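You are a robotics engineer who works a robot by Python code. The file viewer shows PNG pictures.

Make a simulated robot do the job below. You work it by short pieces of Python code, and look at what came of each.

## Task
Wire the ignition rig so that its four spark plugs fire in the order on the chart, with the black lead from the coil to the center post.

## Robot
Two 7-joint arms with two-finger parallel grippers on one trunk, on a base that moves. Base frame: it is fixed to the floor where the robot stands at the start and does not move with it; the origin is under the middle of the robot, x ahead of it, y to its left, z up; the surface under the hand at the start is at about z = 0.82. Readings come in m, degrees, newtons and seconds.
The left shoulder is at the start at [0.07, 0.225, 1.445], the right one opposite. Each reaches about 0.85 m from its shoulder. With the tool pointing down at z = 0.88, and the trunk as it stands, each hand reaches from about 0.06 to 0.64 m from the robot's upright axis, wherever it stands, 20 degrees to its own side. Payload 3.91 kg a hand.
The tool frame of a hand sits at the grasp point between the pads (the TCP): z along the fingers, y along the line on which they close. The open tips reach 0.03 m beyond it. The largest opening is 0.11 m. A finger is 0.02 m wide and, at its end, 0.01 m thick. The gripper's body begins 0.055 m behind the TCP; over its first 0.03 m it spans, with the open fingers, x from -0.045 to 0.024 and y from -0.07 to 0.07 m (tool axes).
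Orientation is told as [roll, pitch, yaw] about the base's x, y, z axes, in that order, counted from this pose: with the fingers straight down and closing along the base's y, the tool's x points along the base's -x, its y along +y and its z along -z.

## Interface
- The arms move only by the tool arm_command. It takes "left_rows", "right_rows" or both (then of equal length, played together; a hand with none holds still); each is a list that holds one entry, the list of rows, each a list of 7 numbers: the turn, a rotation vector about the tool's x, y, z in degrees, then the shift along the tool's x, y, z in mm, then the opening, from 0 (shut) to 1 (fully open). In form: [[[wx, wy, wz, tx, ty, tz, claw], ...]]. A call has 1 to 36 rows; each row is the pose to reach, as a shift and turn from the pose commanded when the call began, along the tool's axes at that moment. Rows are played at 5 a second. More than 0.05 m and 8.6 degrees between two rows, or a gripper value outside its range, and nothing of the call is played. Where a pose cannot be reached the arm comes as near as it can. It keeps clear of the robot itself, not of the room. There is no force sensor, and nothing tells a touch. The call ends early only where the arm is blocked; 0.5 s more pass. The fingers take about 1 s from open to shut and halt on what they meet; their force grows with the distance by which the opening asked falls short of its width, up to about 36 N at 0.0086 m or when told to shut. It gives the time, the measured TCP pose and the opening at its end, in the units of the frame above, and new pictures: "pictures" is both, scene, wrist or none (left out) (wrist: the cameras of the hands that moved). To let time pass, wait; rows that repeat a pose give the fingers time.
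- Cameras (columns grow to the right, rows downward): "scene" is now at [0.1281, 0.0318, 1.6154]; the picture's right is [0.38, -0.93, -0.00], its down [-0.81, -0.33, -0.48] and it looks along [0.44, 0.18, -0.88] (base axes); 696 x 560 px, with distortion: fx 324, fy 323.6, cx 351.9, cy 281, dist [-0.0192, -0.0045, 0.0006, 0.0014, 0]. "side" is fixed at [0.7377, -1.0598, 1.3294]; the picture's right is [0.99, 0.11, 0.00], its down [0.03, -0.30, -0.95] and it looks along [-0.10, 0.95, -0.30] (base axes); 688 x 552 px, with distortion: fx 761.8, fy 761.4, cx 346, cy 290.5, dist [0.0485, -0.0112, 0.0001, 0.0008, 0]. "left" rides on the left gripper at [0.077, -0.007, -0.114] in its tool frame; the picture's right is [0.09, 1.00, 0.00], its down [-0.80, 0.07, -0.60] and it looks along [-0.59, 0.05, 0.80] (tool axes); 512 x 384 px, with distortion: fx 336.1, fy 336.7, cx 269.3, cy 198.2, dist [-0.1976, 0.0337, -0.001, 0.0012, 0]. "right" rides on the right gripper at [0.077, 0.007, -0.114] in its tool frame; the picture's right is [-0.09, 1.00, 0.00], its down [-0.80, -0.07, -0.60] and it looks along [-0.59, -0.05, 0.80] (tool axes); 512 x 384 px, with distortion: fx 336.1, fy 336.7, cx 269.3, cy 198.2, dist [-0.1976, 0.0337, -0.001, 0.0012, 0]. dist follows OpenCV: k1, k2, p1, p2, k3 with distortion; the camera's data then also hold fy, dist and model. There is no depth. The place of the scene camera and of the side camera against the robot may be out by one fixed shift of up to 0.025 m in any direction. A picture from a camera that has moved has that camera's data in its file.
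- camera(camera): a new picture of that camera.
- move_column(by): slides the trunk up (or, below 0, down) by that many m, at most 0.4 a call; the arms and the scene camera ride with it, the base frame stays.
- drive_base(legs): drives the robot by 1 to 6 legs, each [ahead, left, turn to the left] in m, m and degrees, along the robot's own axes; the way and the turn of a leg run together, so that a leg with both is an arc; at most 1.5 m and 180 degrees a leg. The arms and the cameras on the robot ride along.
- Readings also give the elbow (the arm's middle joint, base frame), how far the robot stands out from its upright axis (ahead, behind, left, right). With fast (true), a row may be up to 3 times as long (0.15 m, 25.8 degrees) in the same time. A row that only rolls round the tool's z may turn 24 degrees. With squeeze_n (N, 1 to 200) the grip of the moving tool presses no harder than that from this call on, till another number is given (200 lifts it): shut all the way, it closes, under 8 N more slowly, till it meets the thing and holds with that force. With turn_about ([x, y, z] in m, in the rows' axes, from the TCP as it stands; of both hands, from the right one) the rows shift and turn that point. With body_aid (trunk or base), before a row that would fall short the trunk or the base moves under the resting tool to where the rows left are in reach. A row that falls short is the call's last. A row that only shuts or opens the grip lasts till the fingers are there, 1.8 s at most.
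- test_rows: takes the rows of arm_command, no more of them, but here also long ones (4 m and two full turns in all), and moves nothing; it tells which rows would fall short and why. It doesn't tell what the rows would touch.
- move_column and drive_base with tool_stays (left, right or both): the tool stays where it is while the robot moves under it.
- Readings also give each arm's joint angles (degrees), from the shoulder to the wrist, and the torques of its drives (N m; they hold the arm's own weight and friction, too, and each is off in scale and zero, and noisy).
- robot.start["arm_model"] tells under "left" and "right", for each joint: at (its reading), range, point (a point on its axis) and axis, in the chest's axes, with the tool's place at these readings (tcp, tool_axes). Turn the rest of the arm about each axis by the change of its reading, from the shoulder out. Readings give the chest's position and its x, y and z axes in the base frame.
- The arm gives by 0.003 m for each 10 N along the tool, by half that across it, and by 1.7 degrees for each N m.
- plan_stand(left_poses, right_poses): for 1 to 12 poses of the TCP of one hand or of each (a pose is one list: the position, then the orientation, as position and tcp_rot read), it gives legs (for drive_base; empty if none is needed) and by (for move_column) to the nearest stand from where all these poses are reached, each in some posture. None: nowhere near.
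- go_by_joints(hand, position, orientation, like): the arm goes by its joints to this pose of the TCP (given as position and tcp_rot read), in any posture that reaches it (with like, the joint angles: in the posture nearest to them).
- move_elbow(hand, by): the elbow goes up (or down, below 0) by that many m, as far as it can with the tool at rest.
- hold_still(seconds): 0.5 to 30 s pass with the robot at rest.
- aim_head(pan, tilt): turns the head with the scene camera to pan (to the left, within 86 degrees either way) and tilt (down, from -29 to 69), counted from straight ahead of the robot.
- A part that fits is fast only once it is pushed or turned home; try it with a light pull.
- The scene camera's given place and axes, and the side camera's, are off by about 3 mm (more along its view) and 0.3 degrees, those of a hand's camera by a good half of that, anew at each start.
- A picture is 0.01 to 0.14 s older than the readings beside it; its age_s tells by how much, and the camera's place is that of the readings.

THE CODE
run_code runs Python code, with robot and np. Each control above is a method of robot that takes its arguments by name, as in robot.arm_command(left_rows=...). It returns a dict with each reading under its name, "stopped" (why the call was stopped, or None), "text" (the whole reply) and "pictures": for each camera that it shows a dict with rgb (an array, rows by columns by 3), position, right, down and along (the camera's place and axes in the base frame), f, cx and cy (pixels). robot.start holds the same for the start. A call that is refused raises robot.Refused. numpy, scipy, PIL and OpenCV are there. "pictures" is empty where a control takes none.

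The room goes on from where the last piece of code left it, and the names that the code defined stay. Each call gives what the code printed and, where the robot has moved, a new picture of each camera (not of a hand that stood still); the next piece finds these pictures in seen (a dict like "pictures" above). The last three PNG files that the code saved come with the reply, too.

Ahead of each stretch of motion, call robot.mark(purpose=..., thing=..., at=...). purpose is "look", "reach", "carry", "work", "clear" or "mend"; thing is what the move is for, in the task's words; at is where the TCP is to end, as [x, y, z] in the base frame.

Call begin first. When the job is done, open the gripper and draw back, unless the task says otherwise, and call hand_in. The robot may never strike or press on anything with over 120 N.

Request:
begin()

```text
The code runs in /workdir/runs/start0.
time: 0.0
left_position: [0.427, 0.3419, 1.2033]
left_tcp_rot: [-0.1, 0.1, 0.0]
left_opening: 0.1098
left_joint angles: [-34.0, 125.2, 22.6, 115.1, -62.6, 18.8, 137.0]
left_joint torques: [11.96, 7.62, 6.12, -2.32, 0.14, 0.19, -0.01]
left_elbow: [0.185, 0.4689, 1.5785]
right_position: [0.597, -0.0717, 1.1002]
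right_tcp_rot: [-0.1, 0.0, 0.0]
right_opening: 0.11
right_joint angles: [35.0, -11.0, -7.9, 69.2, -16.0, -105.8, 28.3]
right_joint torques: [16.11, -4.72, 1.28, 8.46, 0.18, -0.11, 0.05]
right_elbow: [0.2542, -0.1644, 1.2183]
trunk travel left (down, up): [-0.94, 0.0]
robot x, y, heading: [-0.0013, 0.0012, -0.3]
stands out: [0.648, 0.265, 0.549, 0.287]
chest position: [0.0059, 0.0028, 1.4449]
chest axes: [[1.0, 0.0, -0.0041], [0.0, 1.0, -0.0016], [0.0041, 0.0016, 1.0]]
head pan, tilt: [22.3, 61.3]
at 0 s; pictures: scene, right, left, side
```

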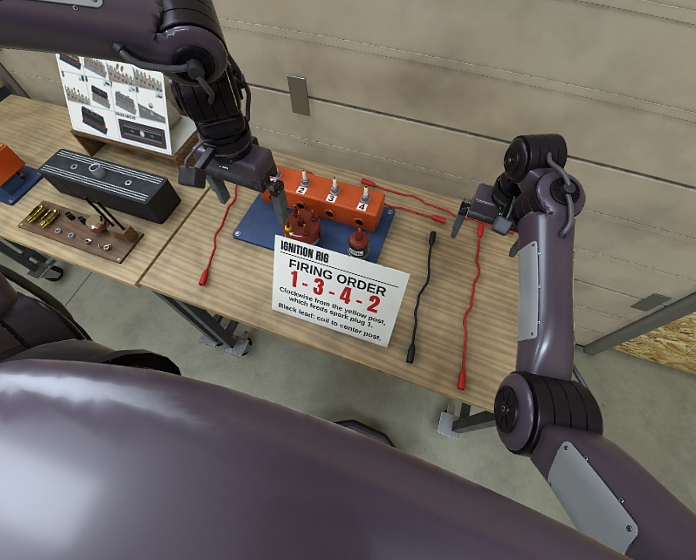

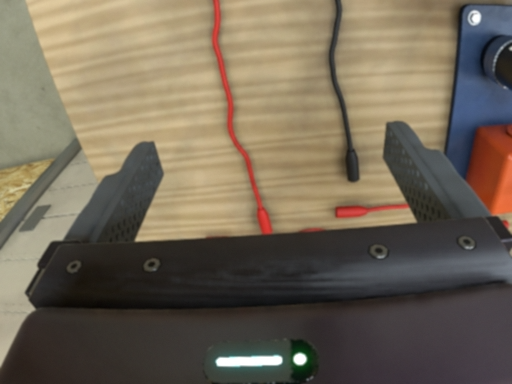

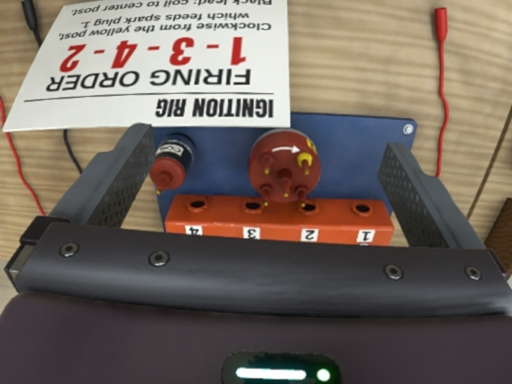

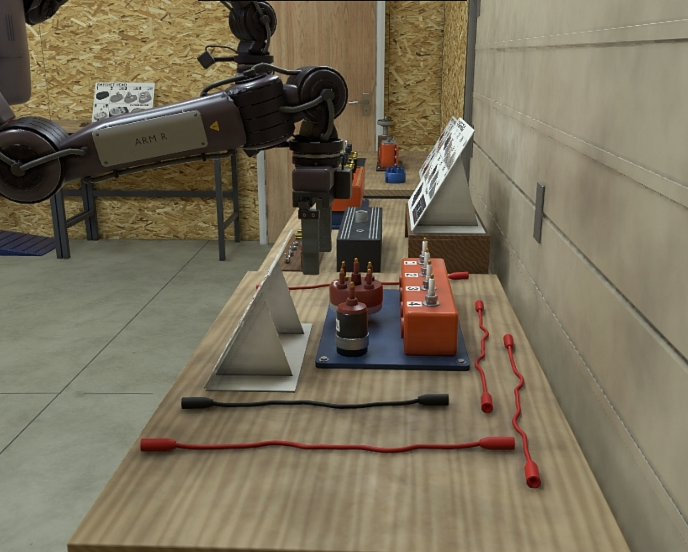

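```python
import numpy as np, cv2, json
from PIL import Image
S=robot.start
print(S.keys())
for k,v in S['pictures'].items():
    print(k,{a:(b if a!='rgb' else b.shape) for a,b in v.items()})
print(json.dumps(S['arm_model'],default=str))
def crop(img,x0,y0,x1,y1,s,name):
    im=Image.fromarray(img[y0:y1,x0:x1]).resize(((x1-x0)*s,(y1-y0)*s),Image.BICUBIC); im.save(name); return im
P=S['pictures']
crop(P['scene']['rgb'],180,140,520,410,4,'a.png')
crop(P['side']['rgb'],120,200,580,510,3,'b.png')
crop(P['left']['rgb'],100,90,450,260,4,'c.png')
```

```text
dict_keys(['stopped', 'text', 'time', 'left_position', 'left_tcp_rot', 'left_opening', 'left_joint angles', 'left_joint torques', 'left_elbow', 'right_position', 'right_tcp_rot', 'right_opening', 'right_joint angles', 'right_joint torques', 'right_elbow', 'trunk travel left (down, up)', 'robot x, y, heading', 'stands out', 'chest position', 'chest axes', 'head pan, tilt', 'pictures', 'arm_model'])
scene {'position': array([0.1281, 0.0318, 1.6154]), 'right': array([ 3.794e-01, -9.252e-01, -1.000e-04]), 'down': array([-0.8135, -0.3335, -0.4764]), 'along': array([ 0.4407,  0.1808, -0.8792]), 'f': 324.0, 'cx': 351.9, 'cy': 281.0, 'fy': 323.6, 'dist': array([-0.0192, -0.0045,  0.0006,  0.0014,  0.    ]), 'model': 'radial', 'age_s': 0.063, 'rgb': (560, 696, 3)}
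right {'position': array([ 0.5203, -0.0634,  1.213 ]), 'right': array([ 8.810e-02,  9.961e-01, -8.000e-04]), 'down': array([ 0.8016, -0.0704,  0.5936]), 'along': array([ 0.5912, -0.0529, -0.8048]), 'f': 336.1, 'cx': 269.3, 'cy': 198.2, 'fy': 336.7, 'dist': array([-0.1976,  0.0337, -0.001 ,  0.0012,  0.    ]), 'model': 'radial', 'age_s': 0.079, 'rgb': (384, 512, 3)}
left {'position': array([0.3485, 0.3342, 1.3174]), 'right': array([-0.0874,  0.9961, -0.0019]), 'down': array([0.8014, 0.0714, 0.5939]), 'along': array([ 0.5918,  0.0504, -0.8045]), 'f': 336.1, 'cx': 269.3, 'cy': 198.2, 'fy': 336.7, 'dist': array([-0.1976,  0.0337, -0.001 ,  0.0012,  0.    ]), 'model': 'radial', 'age_s': 0.088, 'rgb': (384, 512, 3)}
side {'position': array([ 0.7377, -1.0598,  1.3294]), 'right': array([0.9943, 0.1067, 0.    ]), 'down': array([ 0.0318, -0.296 , -0.9547]), 'along': array([-0.1018,  0.9492, -0.2977]), 'f': 761.8, 'cx': 346.0, 'cy': 290.5, 'fy': 761.4, 'dist': array([ 0.0485, -0.0112,  0.0001,  0.0008,  0.    ]), 'model': 'radial', 'age_s': 0.063, 'rgb': (552, 688, 3)}
{"left": {"at": [-33.97, 125.2, 22.61, 115.15, -62.56, 18.77, 136.99], "range": [[-66.0, 170.0], [-23.0, 147.0], [-147.0, 147.0], [2.0, 144.0], [-84.0, 84.0], [-115.0, 115.0], [-172.0, 172.0]], "point": [[0.064, 0.1527, 0.0007], [0.064, 0.2227, 0.0008], [0.0928, 0.2962, 0.0441], [0.1789, 0.4632, 0.14], [0.397, 0.3201, 0.0234], [0.4152, 0.3367, -0.0474], [0.4156, 0.3368, -0.1024]], "axis": [[0.0, -1.0, -0.0016], [0.8316, 0.0009, -0.5553], [-0.3201, -0.8163, -0.4807], [-0.0991, 0.5335, -0.84], [-0.6902, -0.645, -0.3282], [-0.6819, 0.7315, -0.0035], [-0.0073, -0.002, 1.0]], "slides": [false, false, false, false, false, false, false], "tcp": [0.4166, 0.3371, -0.2374], "tool_axes": [[-1.0, 0.0003, -0.0073], [0.0003, 1.0,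 0.002], [0.0073, 0.002, -1.0]]}, "right": {"at": [35.01, -10.97, -7.94, 69.16, -16.02, -105.82, 28.26], "range": [[-66.0, 170.0], [-23.0, 147.0], [-147.0, 147.0], [2.0, 144.0], [-84.0, 84.0], [-115.0, 115.0], [-172.0, 172.0]], "point": [[0.064, -0.1573, 0.0002], [0.064, -0.2273, 0.0001], [0.115, -0.2101, -0.072], [0.2499, -0.1671, -0.2285], [0.5236, -0.1092, -0.1709], [0.587, -0.0751, -0.1499], [0.5874, -0.075, -0.2049]], "axis": [[0.0, -1.0, -0.0016], [-0.8167, 0.0009, -0.5771], [0.5665, 0.1916, -0.8015], [0.2216, -0.9722, -0.0757], [0.2472, 0.1311, -0.9601], [0.4734, -0.8808, 0.0016], [0.0073, 0.0022, -1.0]], "slides": [false, false, false, false, false, false, false], "tcp": [0.5884, -0.0747, -0.3399], "tool_axes": [[-1.0, 0.0001, -0.0073], [0.0001, 1.0, 0.0022], [0.0073, 0.0022, -1.0]]}}
at 0 s; pictures: a.png, b.png, c.png
```

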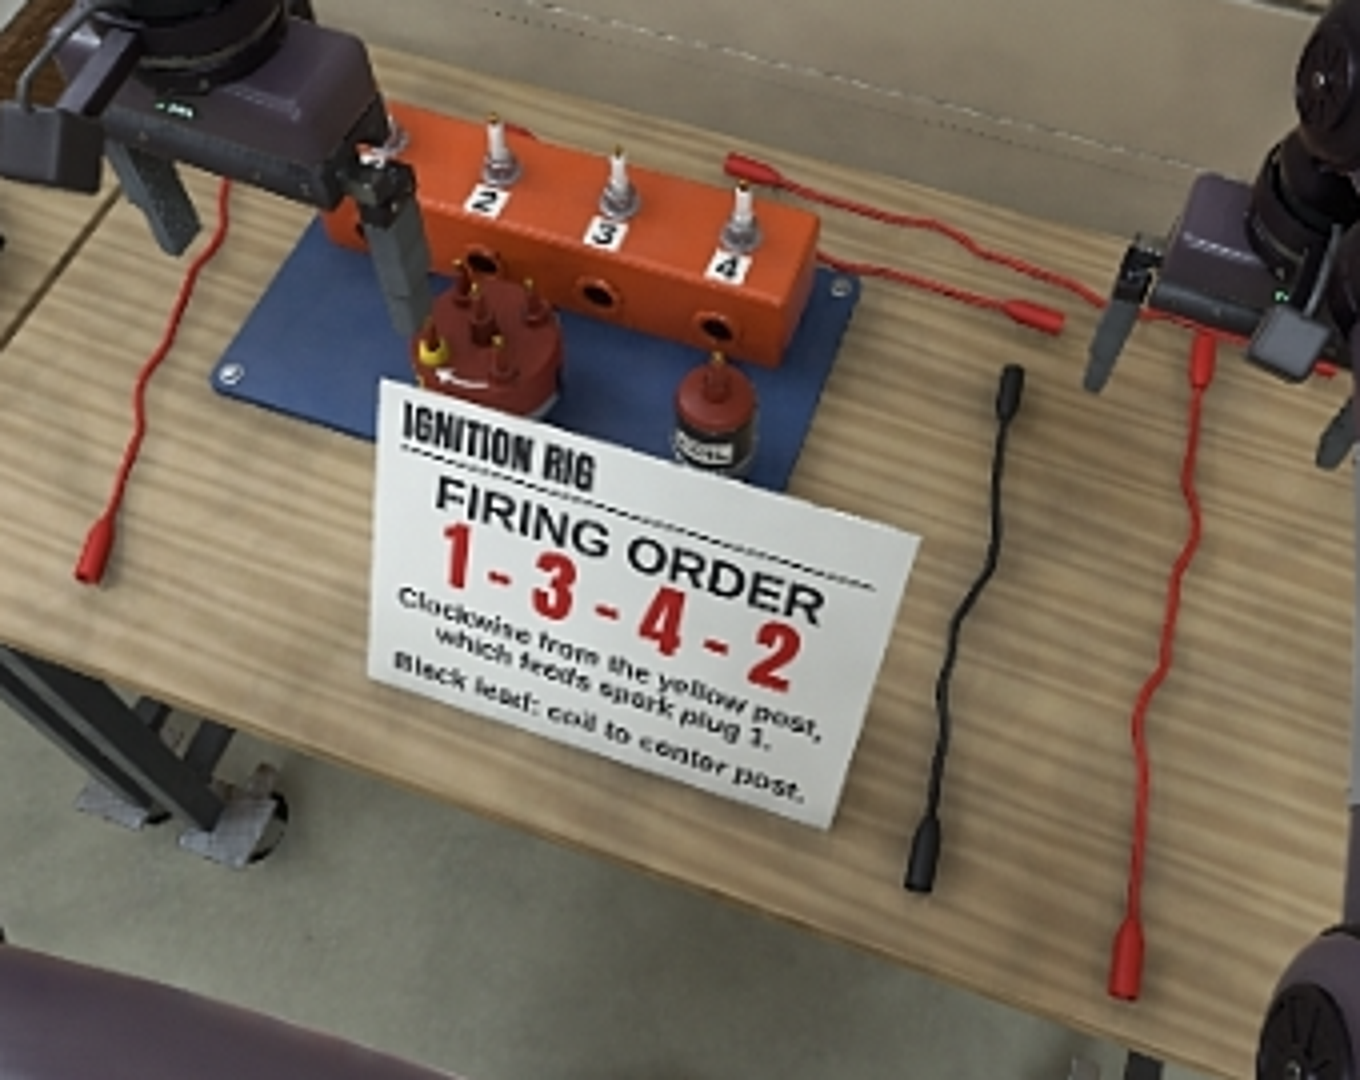

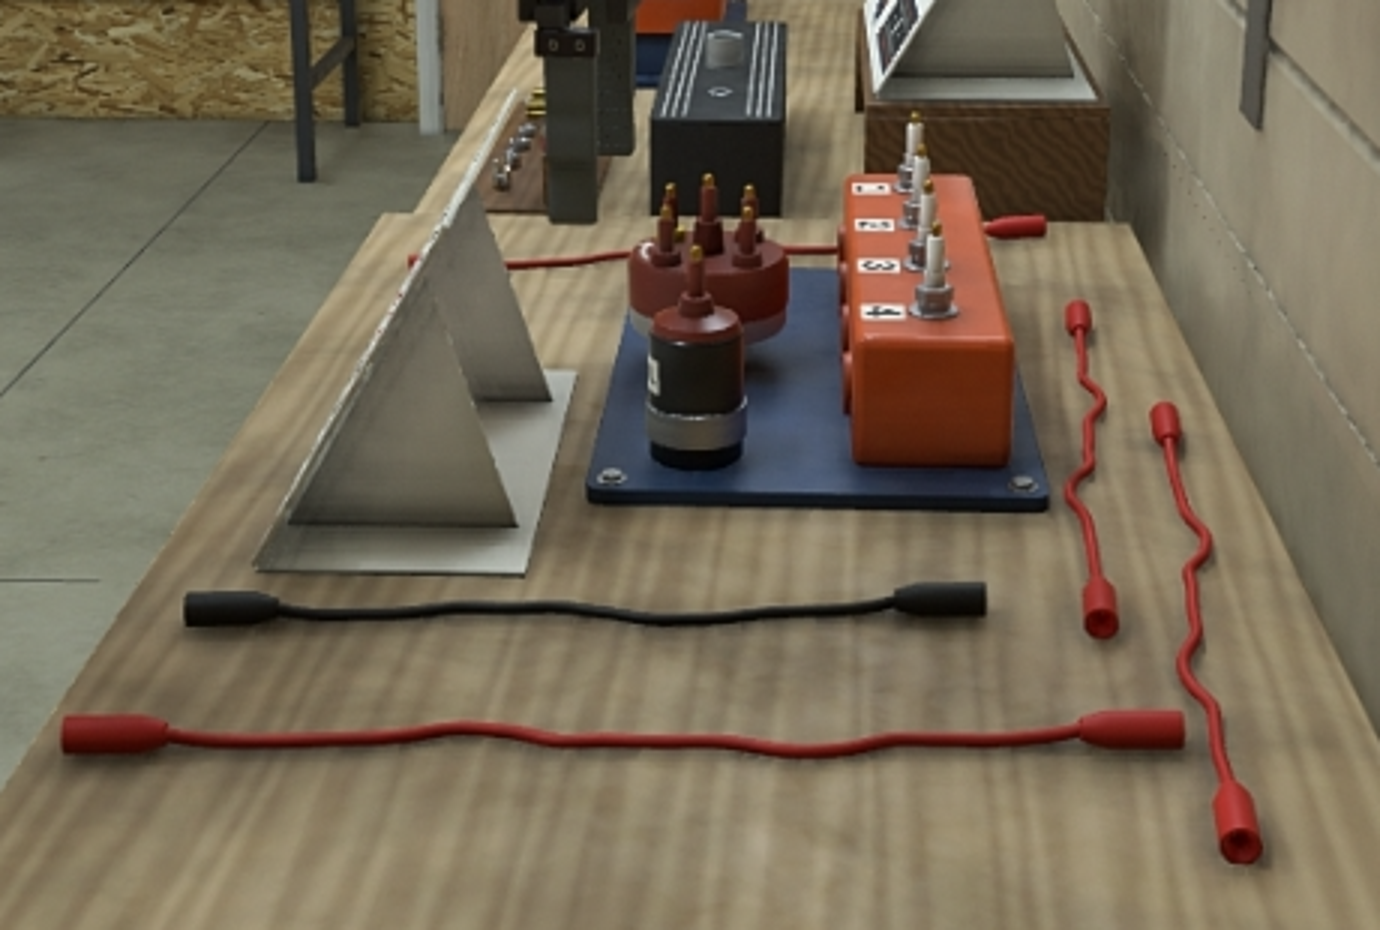

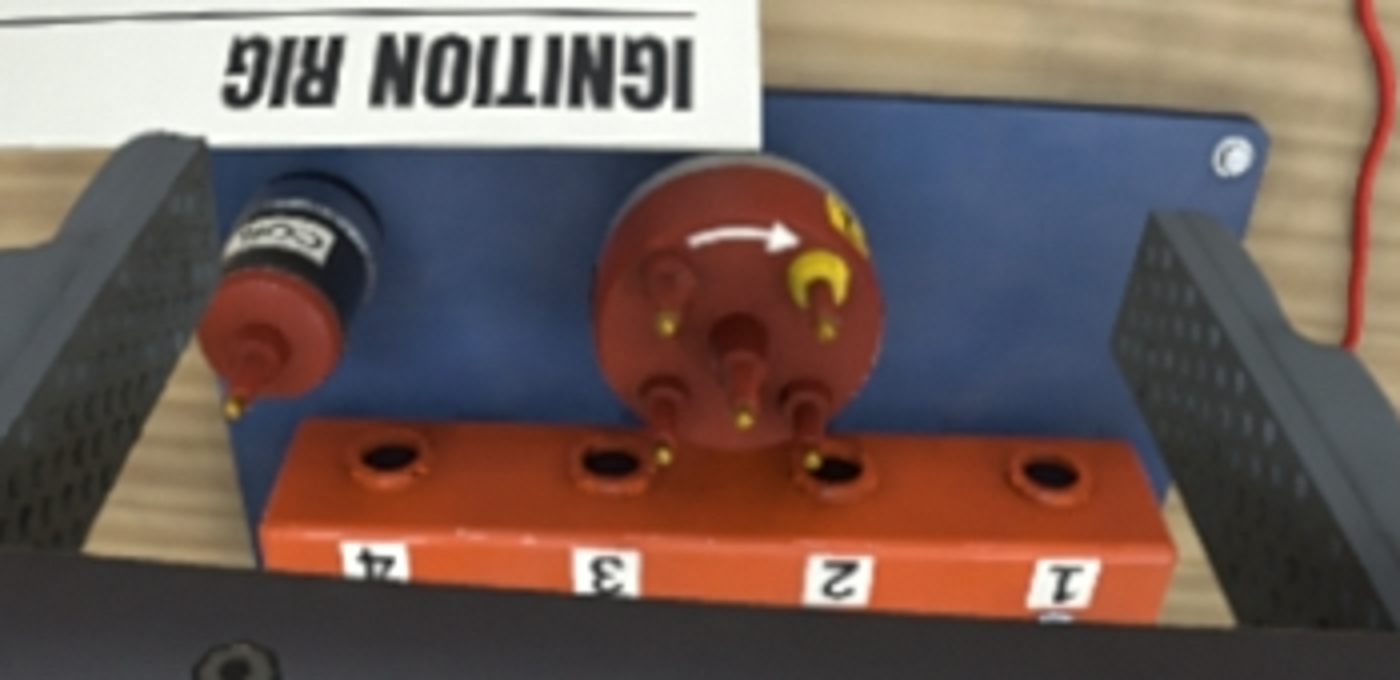

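```python
from scipy.spatial.transform import Rotation as Rot
from scipy.optimize import least_squares
def Kd(c):
    return np.array([[c['f'],0,c['cx']],[0,c['fy'],c['cy']],[0,0,1.]]),np.array(c['dist'],float)
def Rc(c):
    R=np.array([c['right'],c['down'],c['along']],float)
    u,s,vt=np.linalg.svd(R); return u@vt
def proj(c,p):
    p=np.atleast_2d(np.array(p,float)); K,d=Kd(c)
    q=(p-c['position'])@Rc(c).T
    o,_=cv2.projectPoints(q,np.zeros(3),np.zeros(3),K,d)
    return o.reshape(-1,2).squeeze()
def ray(c,uv):
    K,d=Kd(c)
    n=cv2.undistortPointsIter(np.array([[uv]],float),K,d,None,None,(3,100,1e-10)).ravel()
    v=Rc(c).T@np.array([n[0],n[1],1]); return v/np.linalg.norm(v)
def onz(c,uv,z):
    r=ray(c,uv); return c['position']+r*(z-c['position'][2])/r[2]
def tri(obs):
    A=np.zeros((3,3));b=np.zeros(3)
    for c,uv in obs:
        r=ray(c,uv);M=np.eye(3)-np.outer(r,r);A+=M;b+=M@c['position']
    p=np.linalg.solve(A,b)
    return p,[np.round(proj(c,p)-np.array(uv),1) for c,uv in obs]
np.set_printoptions(precision=4,suppress=True,linewidth=160)
def zoom(img,x0,y0,x1,y1,s,name,grid=10,pts=None):
    im=cv2.resize(img[y0:y1,x0:x1],None,fx=s,fy=s,interpolation=cv2.INTER_CUBIC).copy()
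    if grid:
        for x in range((x0//grid+1)*grid,x1,grid):
            X=int((x-x0+.5)*s); cv2.line(im,(X,0),(X,8),(255,255,0),1); cv2.putText(im,str(x),(X-12,20),0,.38,(255,255,0),1)
        for y in range((y0//grid+1)*grid,y1,grid):
            Y=int((y-y0+.5)*s); cv2.line(im,(0,Y),(8,Y),(255,255,0),1); cv2.putText(im,str(y),(10,Y+4),0,.38,(255,255,0),1)
    if pts is not None:
        for p in np.atleast_2d(pts):
            X=int((p[0]-x0+.5)*s);Y=int((p[1]-y0+.5)*s); cv2.drawMarker(im,(X,Y),(0,255,255),cv2.MARKER_CROSS,9,1)
    if name: Image.fromarray(im).save(name)
    return im
P0=P
zoom(P['scene']['rgb'],265,160,385,260,10,'a.png')
zoom(P['side']['rgb'],320,230,470,370,8,'b.png')
zoom(P['left']['rgb'],145,120,335,225,7,'c.png')
```

```text
at 0 s; pictures: a.png, b.png, c.png
```

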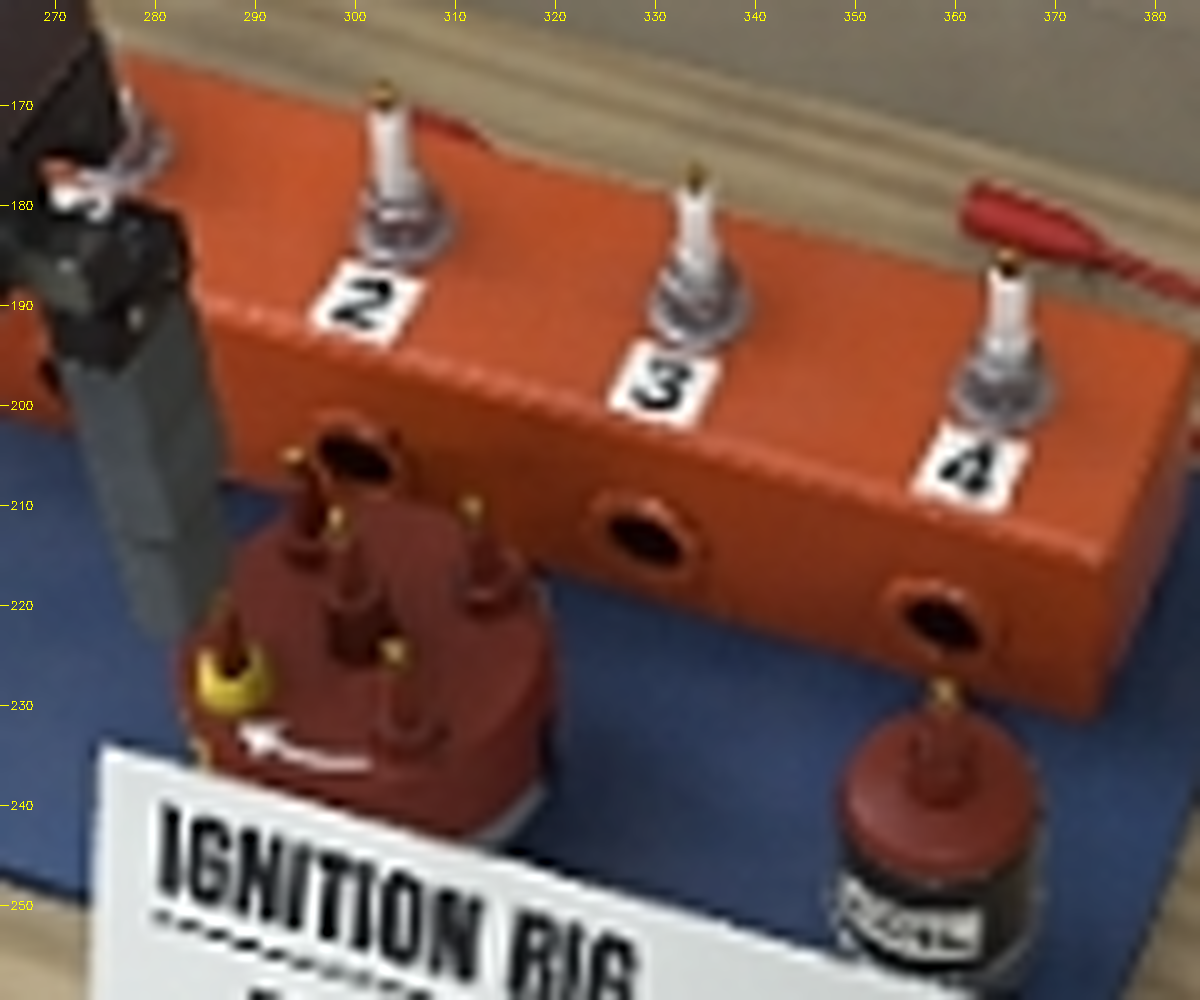

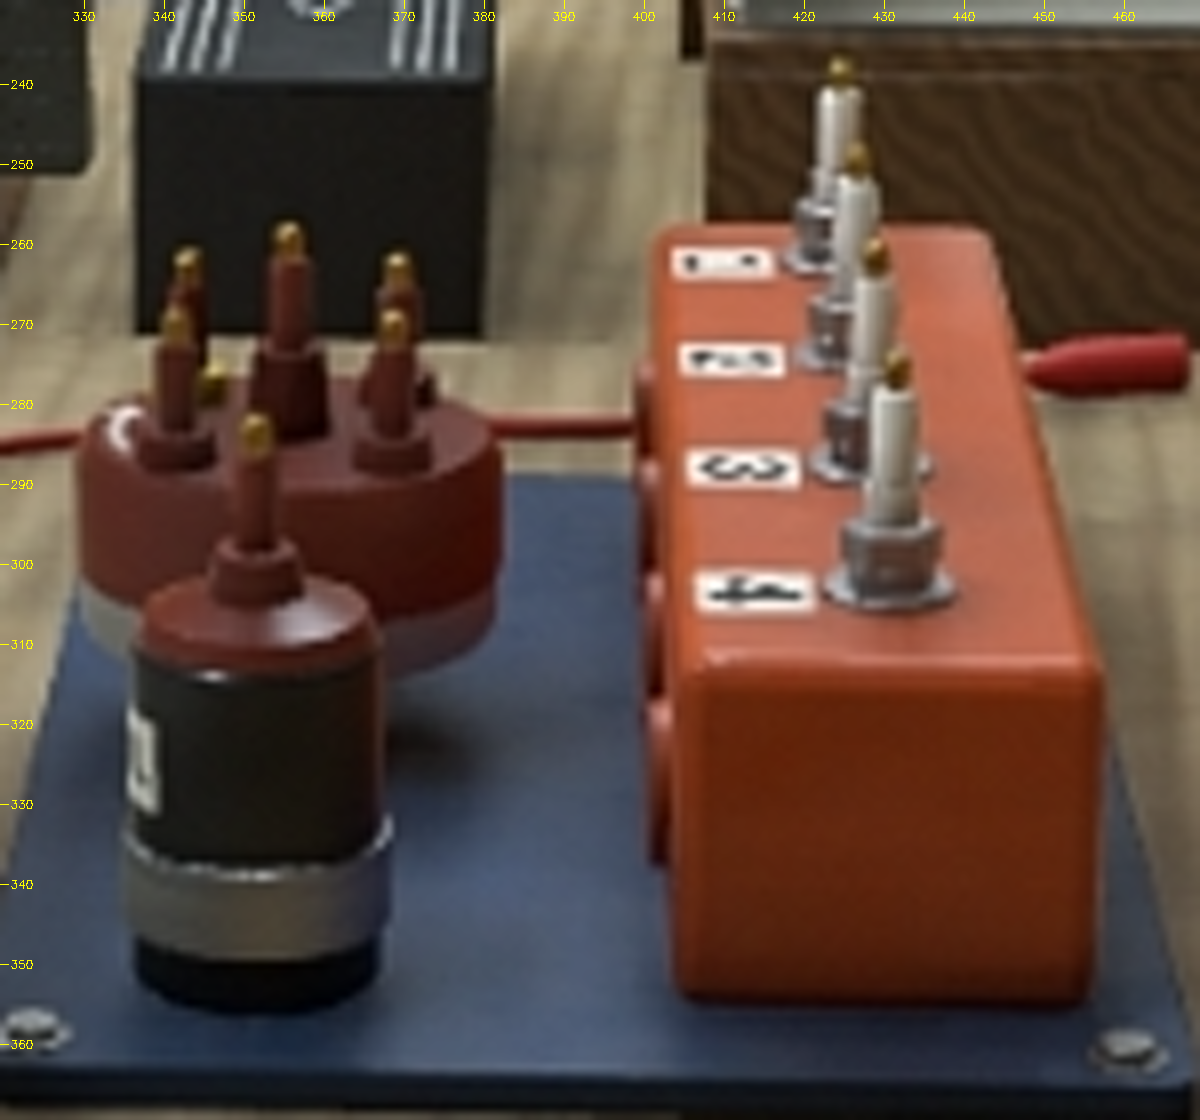

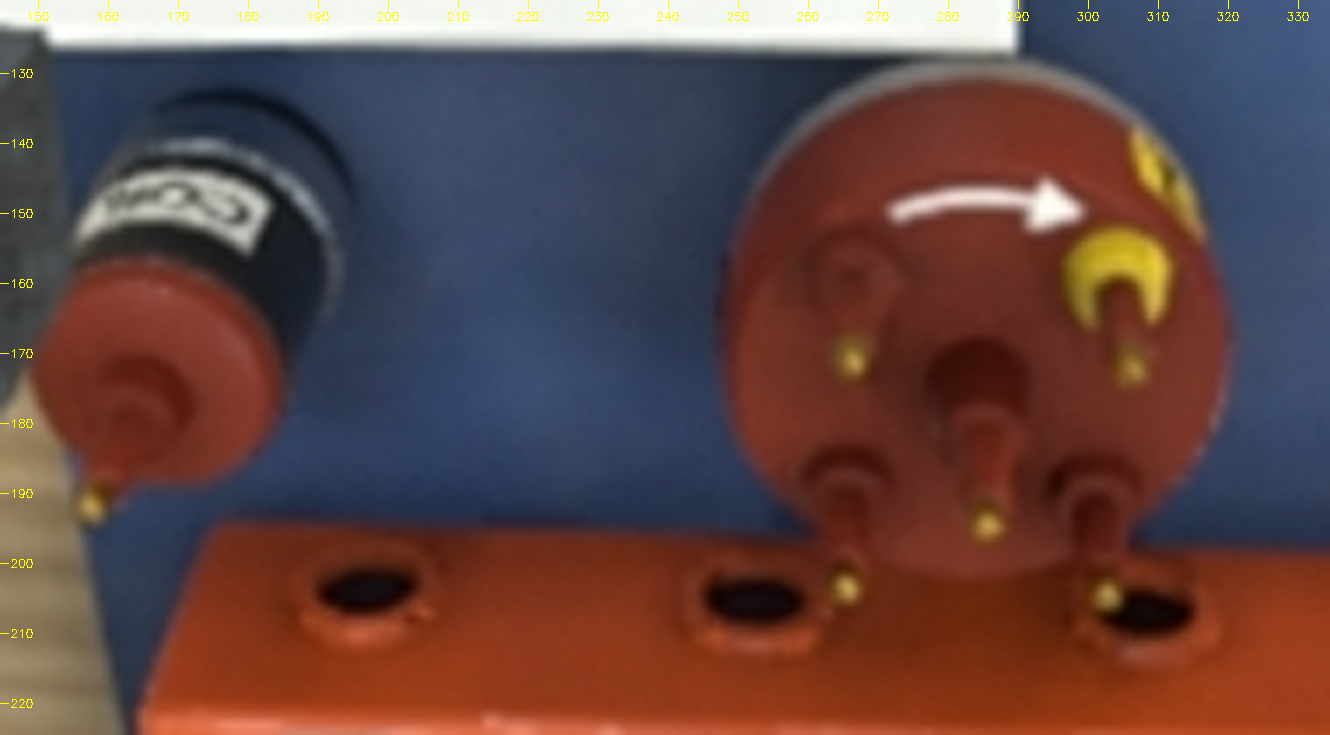

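```python
sc,sd,L0,R0=P['scene'],P['side'],P['left'],P['right']
O={'coil':dict(l=(157.6,191.8),sc=(359.0,228.7),sd=(351.4,283.5)),
'NR':dict(l=(266.5,171.0),sc=(304.0,224.6),sd=(341.5,269.9)),
'Y':dict(l=(306.4,172.4),sd=(343.0,262.4)),
'C':dict(l=(285.7,194.7),sc=(298.2,211.5),sd=(355.6,259.3)),
'FR':dict(l=(265.6,203.6),sc=(311.8,210.2),sd=(368.6,270.2)),
'FL':dict(l=(302.8,204.7),sc=(294.0,205.2),sd=(369.1,263.0)),
'p2':dict(sc=(302.8,169.2),sd=(426.6,249.5)),
'p3':dict(sc=(334.1,177.0),sd=(429.0,261.7)),
'p4':dict(sc=(365.4,185.6),sd=(431.6,275.8))}
cams=dict(l=L0,r=R0,sc=sc,sd=sd)
for k,o in O.items():
    print(k,*tri([(cams[a],b) for a,b in o.items()]))
    if 'l' in o and 'sc' in o: print('    ',*tri([(cams[a],o[a]) for a in ('sc','sd')]))
zoom(R0['rgb'],190,0,512,250,4,'a.png',grid=20)
zoom(sc['rgb'],350,165,540,400,5,'b.png')
zoom(sd['rgb'],130,280,560,500,3,'c.png',grid=20)
```

```text
coil [0.6138 0.2069 0.9491] [array([ 2. , -4.8]), array([ 1.6, -0.6]), array([ 1.4, -2.1])]
     [0.6119 0.2106 0.945 ] [array([-0. ,  0.5]), array([ 0.5, -0.4])]
NR [0.581  0.3519 0.9318] [array([ 1.3, -3.8]), array([1.1, 0.1]), array([ 1.8, -1.7])]
     [0.5791 0.3547 0.9291] [array([-0.,  1.]), array([ 1. , -0.8])]
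Y [0.5788 0.4029 0.9323] [array([-0.6, -3.5]), array([ 2. , -1.3])]
C [0.6058 0.3796 0.9466] [array([ 1. , -4.5]), array([ 1. , -0.2]), array([ 1.8, -1.8])]
     [0.6036 0.382  0.9437] [array([-0. ,  0.8]), array([ 0.8, -0.7])]
FR [0.6336 0.3545 0.9326] [array([ 0.9, -4.4]), array([ 1. , -0.1]), array([ 1.9, -2. ])]
     [0.6315 0.3569 0.9295] [array([-0. ,  0.9]), array([ 0.9, -0.8])]
FL [0.6307 0.4076 0.9328] [array([ 0.9, -4.4]), array([ 0.9, -0. ]), array([ 2. , -2.1])]
     [0.6286 0.41   0.9297] [array([-0.,  1.]), array([ 1. , -0.9])]
p2 [0.7415 0.4358 0.9538] [array([-0. ,  0.8]), array([ 0.7, -0.8])]
p3 [0.7466 0.3399 0.9543] [array([-0. ,  0.8]), array([ 0.8, -0.8])]
p4 [0.7511 0.2472 0.953 ] [array([-0. ,  0.6]), array([ 0.6, -0.6])]
at 0 s; pictures: a.png, b.png, c.png
```

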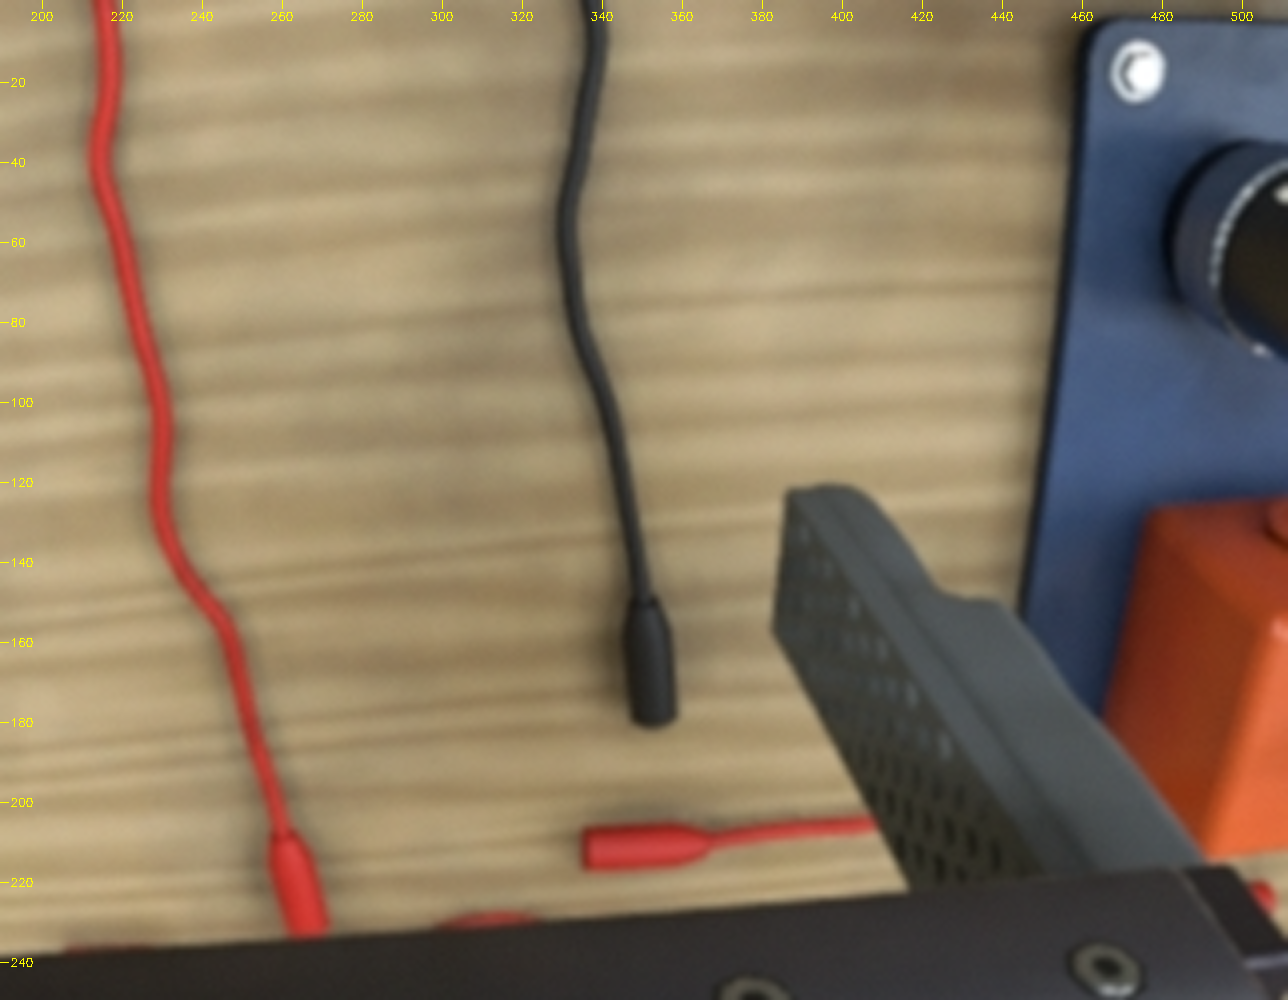

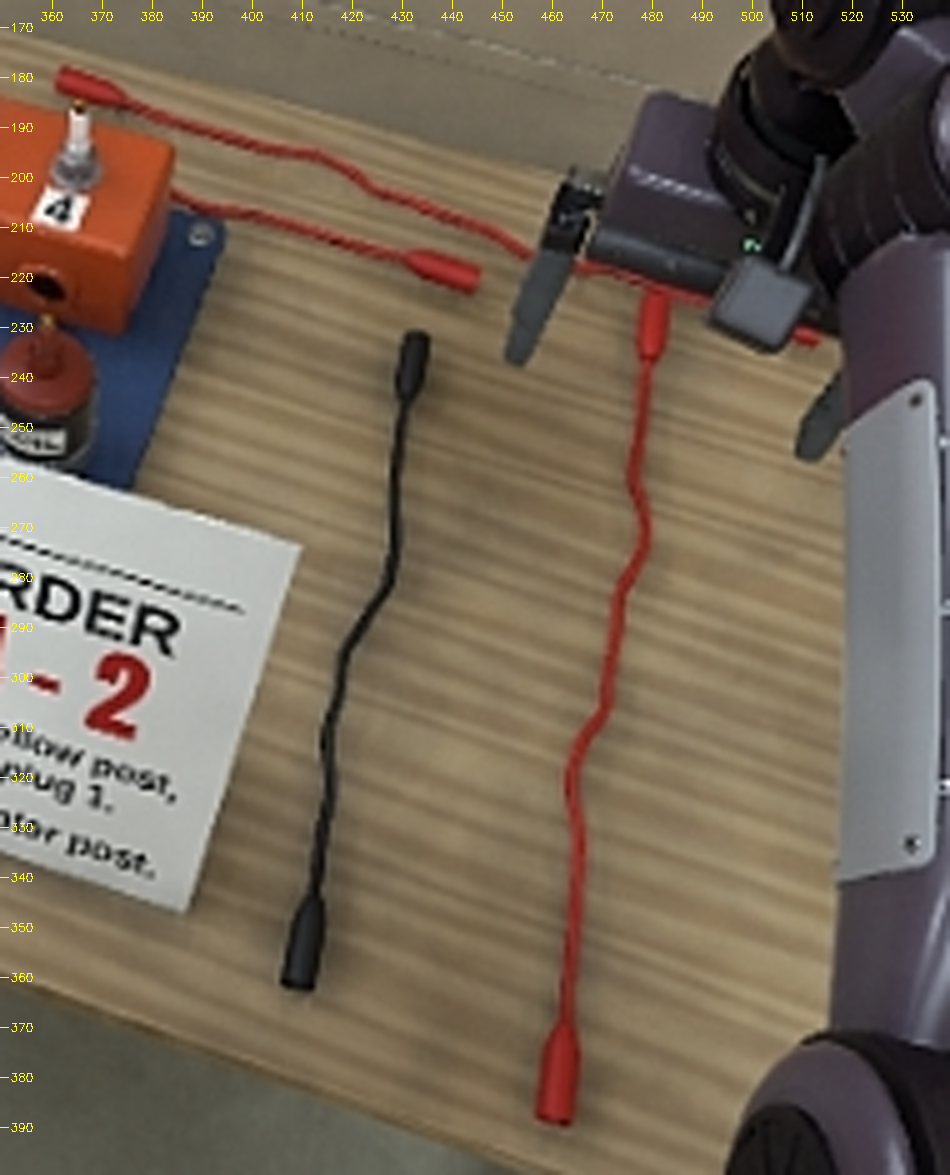

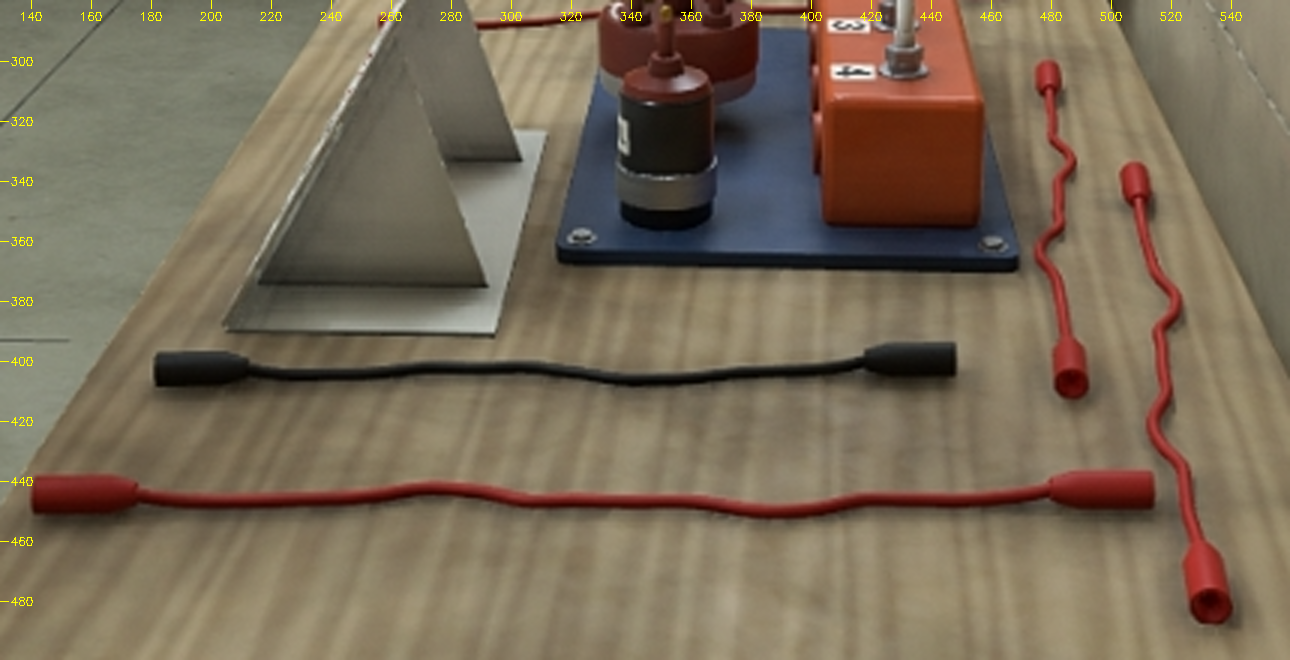

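```python
O.update({'sNR':dict(r=(474,17.5),sd=(323.5,358.3)),'sFR':dict(sc=(389.7,211.7),sd=(460.5,360.5)),
'sNL':dict(sc=(237.4,233.0),l=(407.8,129.0)),
'Kf_m':dict(r=(352.7,178.8),sc=(433,232),sd=(448,399.2)),'Kf_n':dict(r=(350.5,149),sc=(431,245.5),sd=(417.5,399.7)),
'Bf_n':dict(r=(260.7,207.5),sc=(479.5,237.5),sd=(479.5,443)),
'Cr_m':dict(r=(335.7,211.7),sc=(445,220.5),sd=(486.7,407)),
'Kn_m':dict(sc=(409,361.5),sd=(181.5,402.7)),'Bn_m':dict(sc=(460.3,388.5),sd=(140.5,444.5)),
'Dl_m':dict(sc=(361.3,180.3),sd=(507.5,337)),
})
def adj(c,d):
    c2=dict(c); c2['position']=c['position']+d[:3]
    R=Rc(c)@Rot.from_rotvec(d[3:6]).as_matrix().T
    c2['right'],c2['down'],c2['along']=R; return c2
def Rtool(rpy):
    return Rot.from_euler('xyz',rpy,degrees=True).as_matrix()@np.diag([-1,1,-1.])
names=list(O)
x0=np.concatenate([np.zeros(27)]+[tri([(cams[a],b) for a,b in O[k].items()])[0] for k in names])
def mk(x):
    s=np.r_[x[24:27],0,0,0]
    return dict(l=adj(L0,x[0:6]),r=adj(R0,x[6:12]),sc=adj(sc,x[12:18]+s),sd=adj(sd,x[18:24]+s))
def res(x):
    C=mk(x); r=[]
    for i,k in enumerate(names):
        for a,b in O[k].items(): r+=list((proj(C[a],x[27+3*i:30+3*i])-b)/0.5)
    for j,(a,b) in enumerate([(.0015,.003),(.0015,.003),(.003,.005),(.003,.005)]):
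        r+=list(x[6*j:6*j+3]/a)+list(x[6*j+3:6*j+6]/b)
    r+=list(x[24:27]/0.015)
    return np.array(r)
sol=least_squares(res,x0);x=sol.x
print(x[:24].reshape(4,6),x[24:27],sol.cost)
for i,k in enumerate(names): print(k,x[27+3*i:30+3*i])
C=mk(x)
pts=[]
for h in ('left','right'):
    R=Rtool(S[h+'_tcp_rot']);p=np.array(S[h+'_position'])
    for sy in(-1,1):
        for xx in(-.01,.01):
            for yy in (.055,.065): pts.append(p+R@np.array([xx,sy*yy,.03]))
pts=np.array(pts)
zoom(sd['rgb'],270,170,370,290,8,'a.png',pts=proj(C['sd'],pts))
zoom(sc['rgb'],430,190,540,280,8,'b.png',pts=proj(C['sc'],pts))
zoom(sc['rgb'],195,150,305,240,8,'c.png',pts=proj(C['sc'],pts))
```

```text
[[-0.0002  0.0007 -0.0008  0.0014  0.0011 -0.0004]
 [ 0.0002 -0.0006  0.0007 -0.0006 -0.0013 -0.0011]
 [ 0.     -0.001   0.0006 -0.0031 -0.0027  0.0052]
 [ 0.      0.001  -0.0003  0.0033  0.0043 -0.0023]] [ 0.0018 -0.0017  0.007 ] 9.379074094426791
coil [0.6145 0.2076 0.9569]
NR [0.5808 0.3514 0.9406]
Y [0.5778 0.4038 0.9414]
C [0.6058 0.379  0.9552]
FR [0.6337 0.3543 0.9409]
FL [0.6307 0.4068 0.9413]
p2 [0.7437 0.434  0.9643]
p3 [0.7488 0.3382 0.9648]
p4 [0.7534 0.2455 0.9636]
sNR [0.5697 0.1626 0.8328]
sFR [0.8061 0.1779 0.8315]
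sNL [0.5478 0.5774 0.8296]
Kf_m [0.7819 0.0283 0.8278]
Kf_n [0.7348 0.0227 0.8272]
Bf_n [ 0.8214 -0.1046  0.8261]
Cr_m [0.8389 0.0062 0.8278]
Kn_m [ 0.3753 -0.0244  0.8284]
Bn_m [ 0.3603 -0.1569  0.8282]
Dl_m [0.899  0.3117 0.8285]
at 0 s; pictures: a.png, b.png, c.png
```

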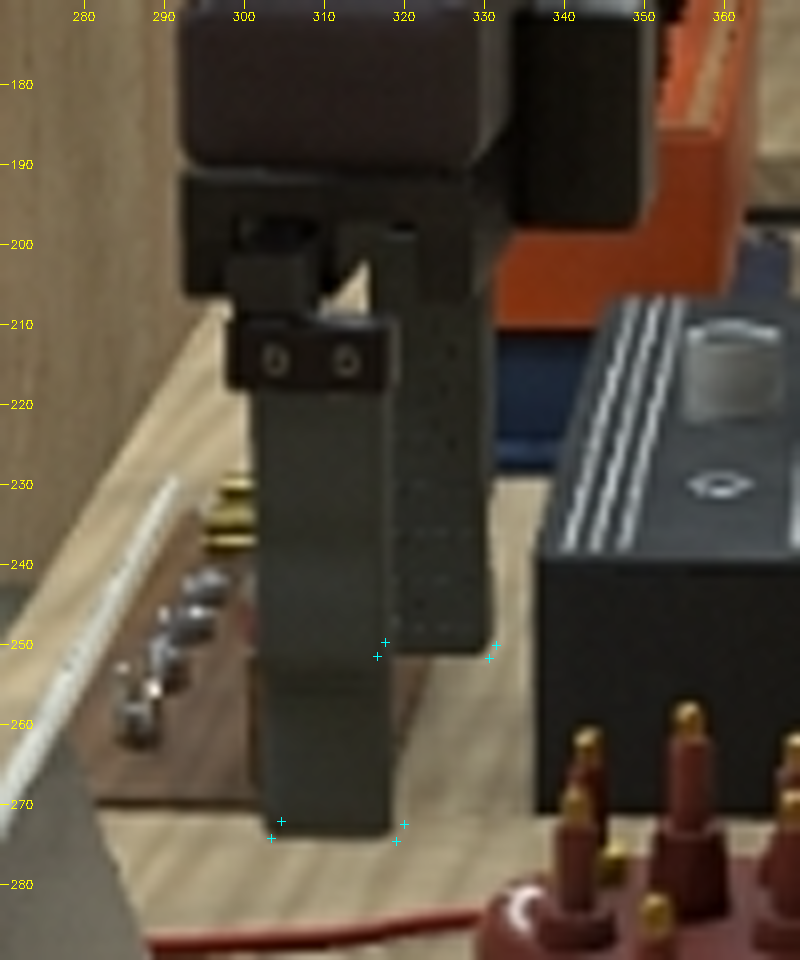

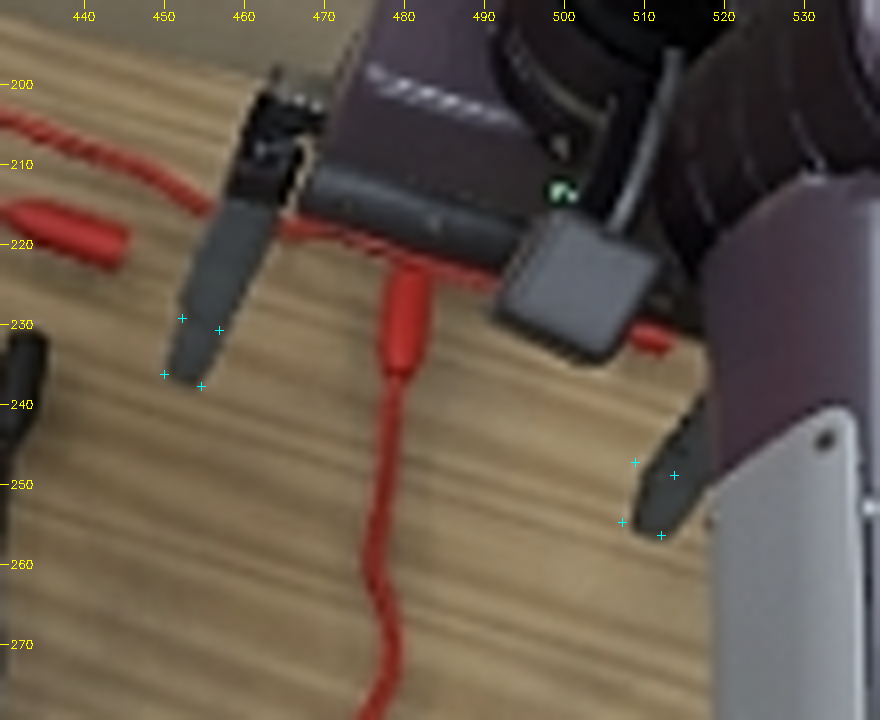

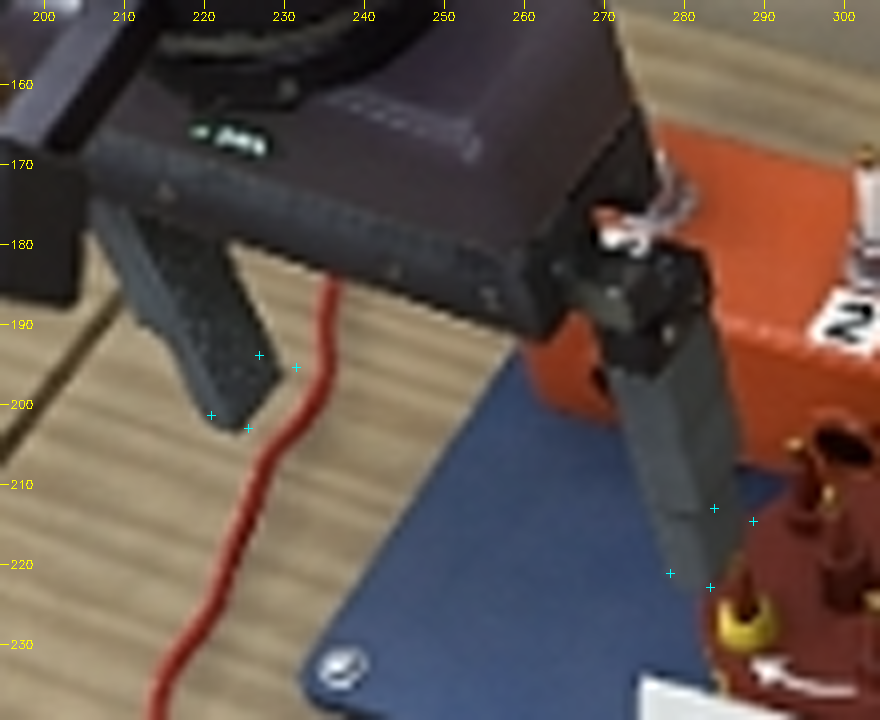

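```python
CAL=dict(l=x[0:6].copy(),r=x[6:12].copy(),sc=x[12:18]+np.r_[x[24:27],0,0,0],sd=x[18:24]+np.r_[x[24:27],0,0,0])
PT={k:x[27+3*i:30+3*i].copy() for i,k in enumerate(names)}
SC,SD=C['sc'],C['sd']
print('p1',onz(SD,(424.7,238.3),0.9645), 2*PT['p2']-PT['p3'])
for n,uv in dict(An_m=(202,285.5),An_n=(207,269.5),Kn_n=(412.5,344),Bn_n=(462.5,369.5),Cl_m=(307,171.5)).items(): print(n,onz(SC,uv,.8283))
for n,uv in dict(Af_m=(468,275),Af_n=(448,276),Cl_m=(479,302),Cl_n=(479.5,310.5),Cr_n=(485.3,393.5),Dl_n=(509,346),Dr_m=(533.5,481.5),Dr_n=(529,462),Bf_m=(514,443),Bn_n=(175.5,443.5),Kn_n=(212,402.3)).items(): print(n,onz(SD,uv,.8283))
print('An left cam',onz(C['l'],(440,8),.8283),onz(C['l'],(443,42),.8283))
print('chartTL',tri([(SC,(275,234)),(SD,(291,229.5)),(C['l'],(290,127))]))
print('chartTR',tri([(SC,(410,274)),(C['l'],(4,130))]))
print('chartBL',onz(SC,(272,309),.822),'BR',onz(SC,(387,347),.822),onz(SD,(205,389.5),.822),onz(SD,(294.5,391),.822),onz(SD,(311.5,323.5),.822))
print('table front',[onz(SC,uv,.82) for uv in [(140,285),(300,340),(490,410)]])
print('table corners side',[onz(SD,uv,.82) for uv in [(68,546),(247,271),(497,275),(637,551)]])
print('wall',onz(SC,(600,342),0),onz(SC,(690,305),0))
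print('feet',[onz(SC,uv,0.05) for uv in [(238,350),(212,340),(447,428)]])
for z in (.1,.2,.3,.4): print('base front',z,[onz(SC,uv,z) for uv in [(335,421),(355,420),(385,434),(397,447)]])
zoom(sc['rgb'],130,260,520,480,3,'a.png',grid=20)
zoom(sc['rgb'],0,40,260,300,4,'b.png',grid=20)
zoom(sd['rgb'],0,0,400,300,3,'c.png',grid=20)
```

```text
p1 [0.7393 0.5316 0.9645] [0.7387 0.5299 0.9638]
An_m [0.3558 0.5716 0.8283]
An_n [0.4046 0.5888 0.8283]
Kn_n [ 0.4215 -0.0188  0.8283]
Bn_n [ 0.407  -0.1509  0.8283]
Cl_m [0.8659 0.4992 0.8283]
Af_m [0.8457 0.7344 0.8283]
Af_n [0.7975 0.7213 0.8283]
Cl_m [0.8591 0.5231 0.8283]
Cl_n [0.8566 0.4653 0.8283]
Cr_n [0.8402 0.0539 0.8283]
Dl_n [0.8973 0.2653 0.8283]
Dr_m [ 0.8814 -0.2008  0.8283]
Dr_n [ 0.8818 -0.1531  0.8283]
Bf_m [ 0.8679 -0.1036  0.8283]
Bn_n [ 0.4069 -0.1502  0.8283]
Kn_n [ 0.4214 -0.0187  0.8283]
An left cam [0.3573 0.575  0.8283] [0.4037 0.5933 0.8283]
chartTL (array([0.4817, 0.3664, 1.0154]), [array([-0. , -0.1]), array([ 0.2, -0.1]), array([-0.1, -0.5])])
chartTR (array([0.503 , 0.0447, 1.0113]), [array([ 0.1, -0.1]), array([ 0. , -0.2])])
chartBL [0.3709 0.3589 0.822 ] BR [0.3914 0.0382 0.822 ] [0.3932 0.0397 0.822 ] [0.538  0.0473 0.822 ] [0.5175 0.3699 0.822 ]
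table front [array([0.291 , 0.7419, 0.82  ]), array([0.3232, 0.2506, 0.82  ]), array([ 0.3419, -0.2346,  0.82  ])]
table corners side [array([ 0.3577, -0.3706,  0.82  ]), array([0.2969, 0.7506, 0.82  ]), array([0.9179, 0.7701, 0.82  ]), array([ 0.9759, -0.3173,  0.82  ])]
wall [ 1.1127 -0.9762  0.    ] [ 1.5411 -1.4535  0.    ]
feet [array([0.343, 0.724, 0.05 ]), array([0.336 , 0.8732, 0.05  ]), array([ 0.3964, -0.3247,  0.05  ])]
base front 0.1 [array([0.2284, 0.1436, 0.1   ]), array([0.2657, 0.065 , 0.1   ]), array([ 0.2635, -0.0743,  0.1   ]), array([ 0.2358, -0.1379,  0.1   ])]
base front 0.2 [array([0.2219, 0.1361, 0.2   ]), array([0.2567, 0.0626, 0.2   ]), array([ 0.2547, -0.0676,  0.2   ]), array([ 0.2289, -0.1269,  0.2   ])]
base front 0.3 [array([0.2155, 0.1286, 0.3   ]), array([0.2478, 0.0603, 0.3   ]), array([ 0.2459, -0.0608,  0.3   ]), array([ 0.2219, -0.116 ,  0.3   ])]
base front 0.4 [array([0.209, 0.121, 0.4  ]), array([0.2389, 0.0579, 0.4   ]), array([ 0.2372, -0.054 ,  0.4   ]), array([ 0.2149, -0.105 ,  0.4   ])]
at 0 s; pictures: a.png, b.png, c.png
```

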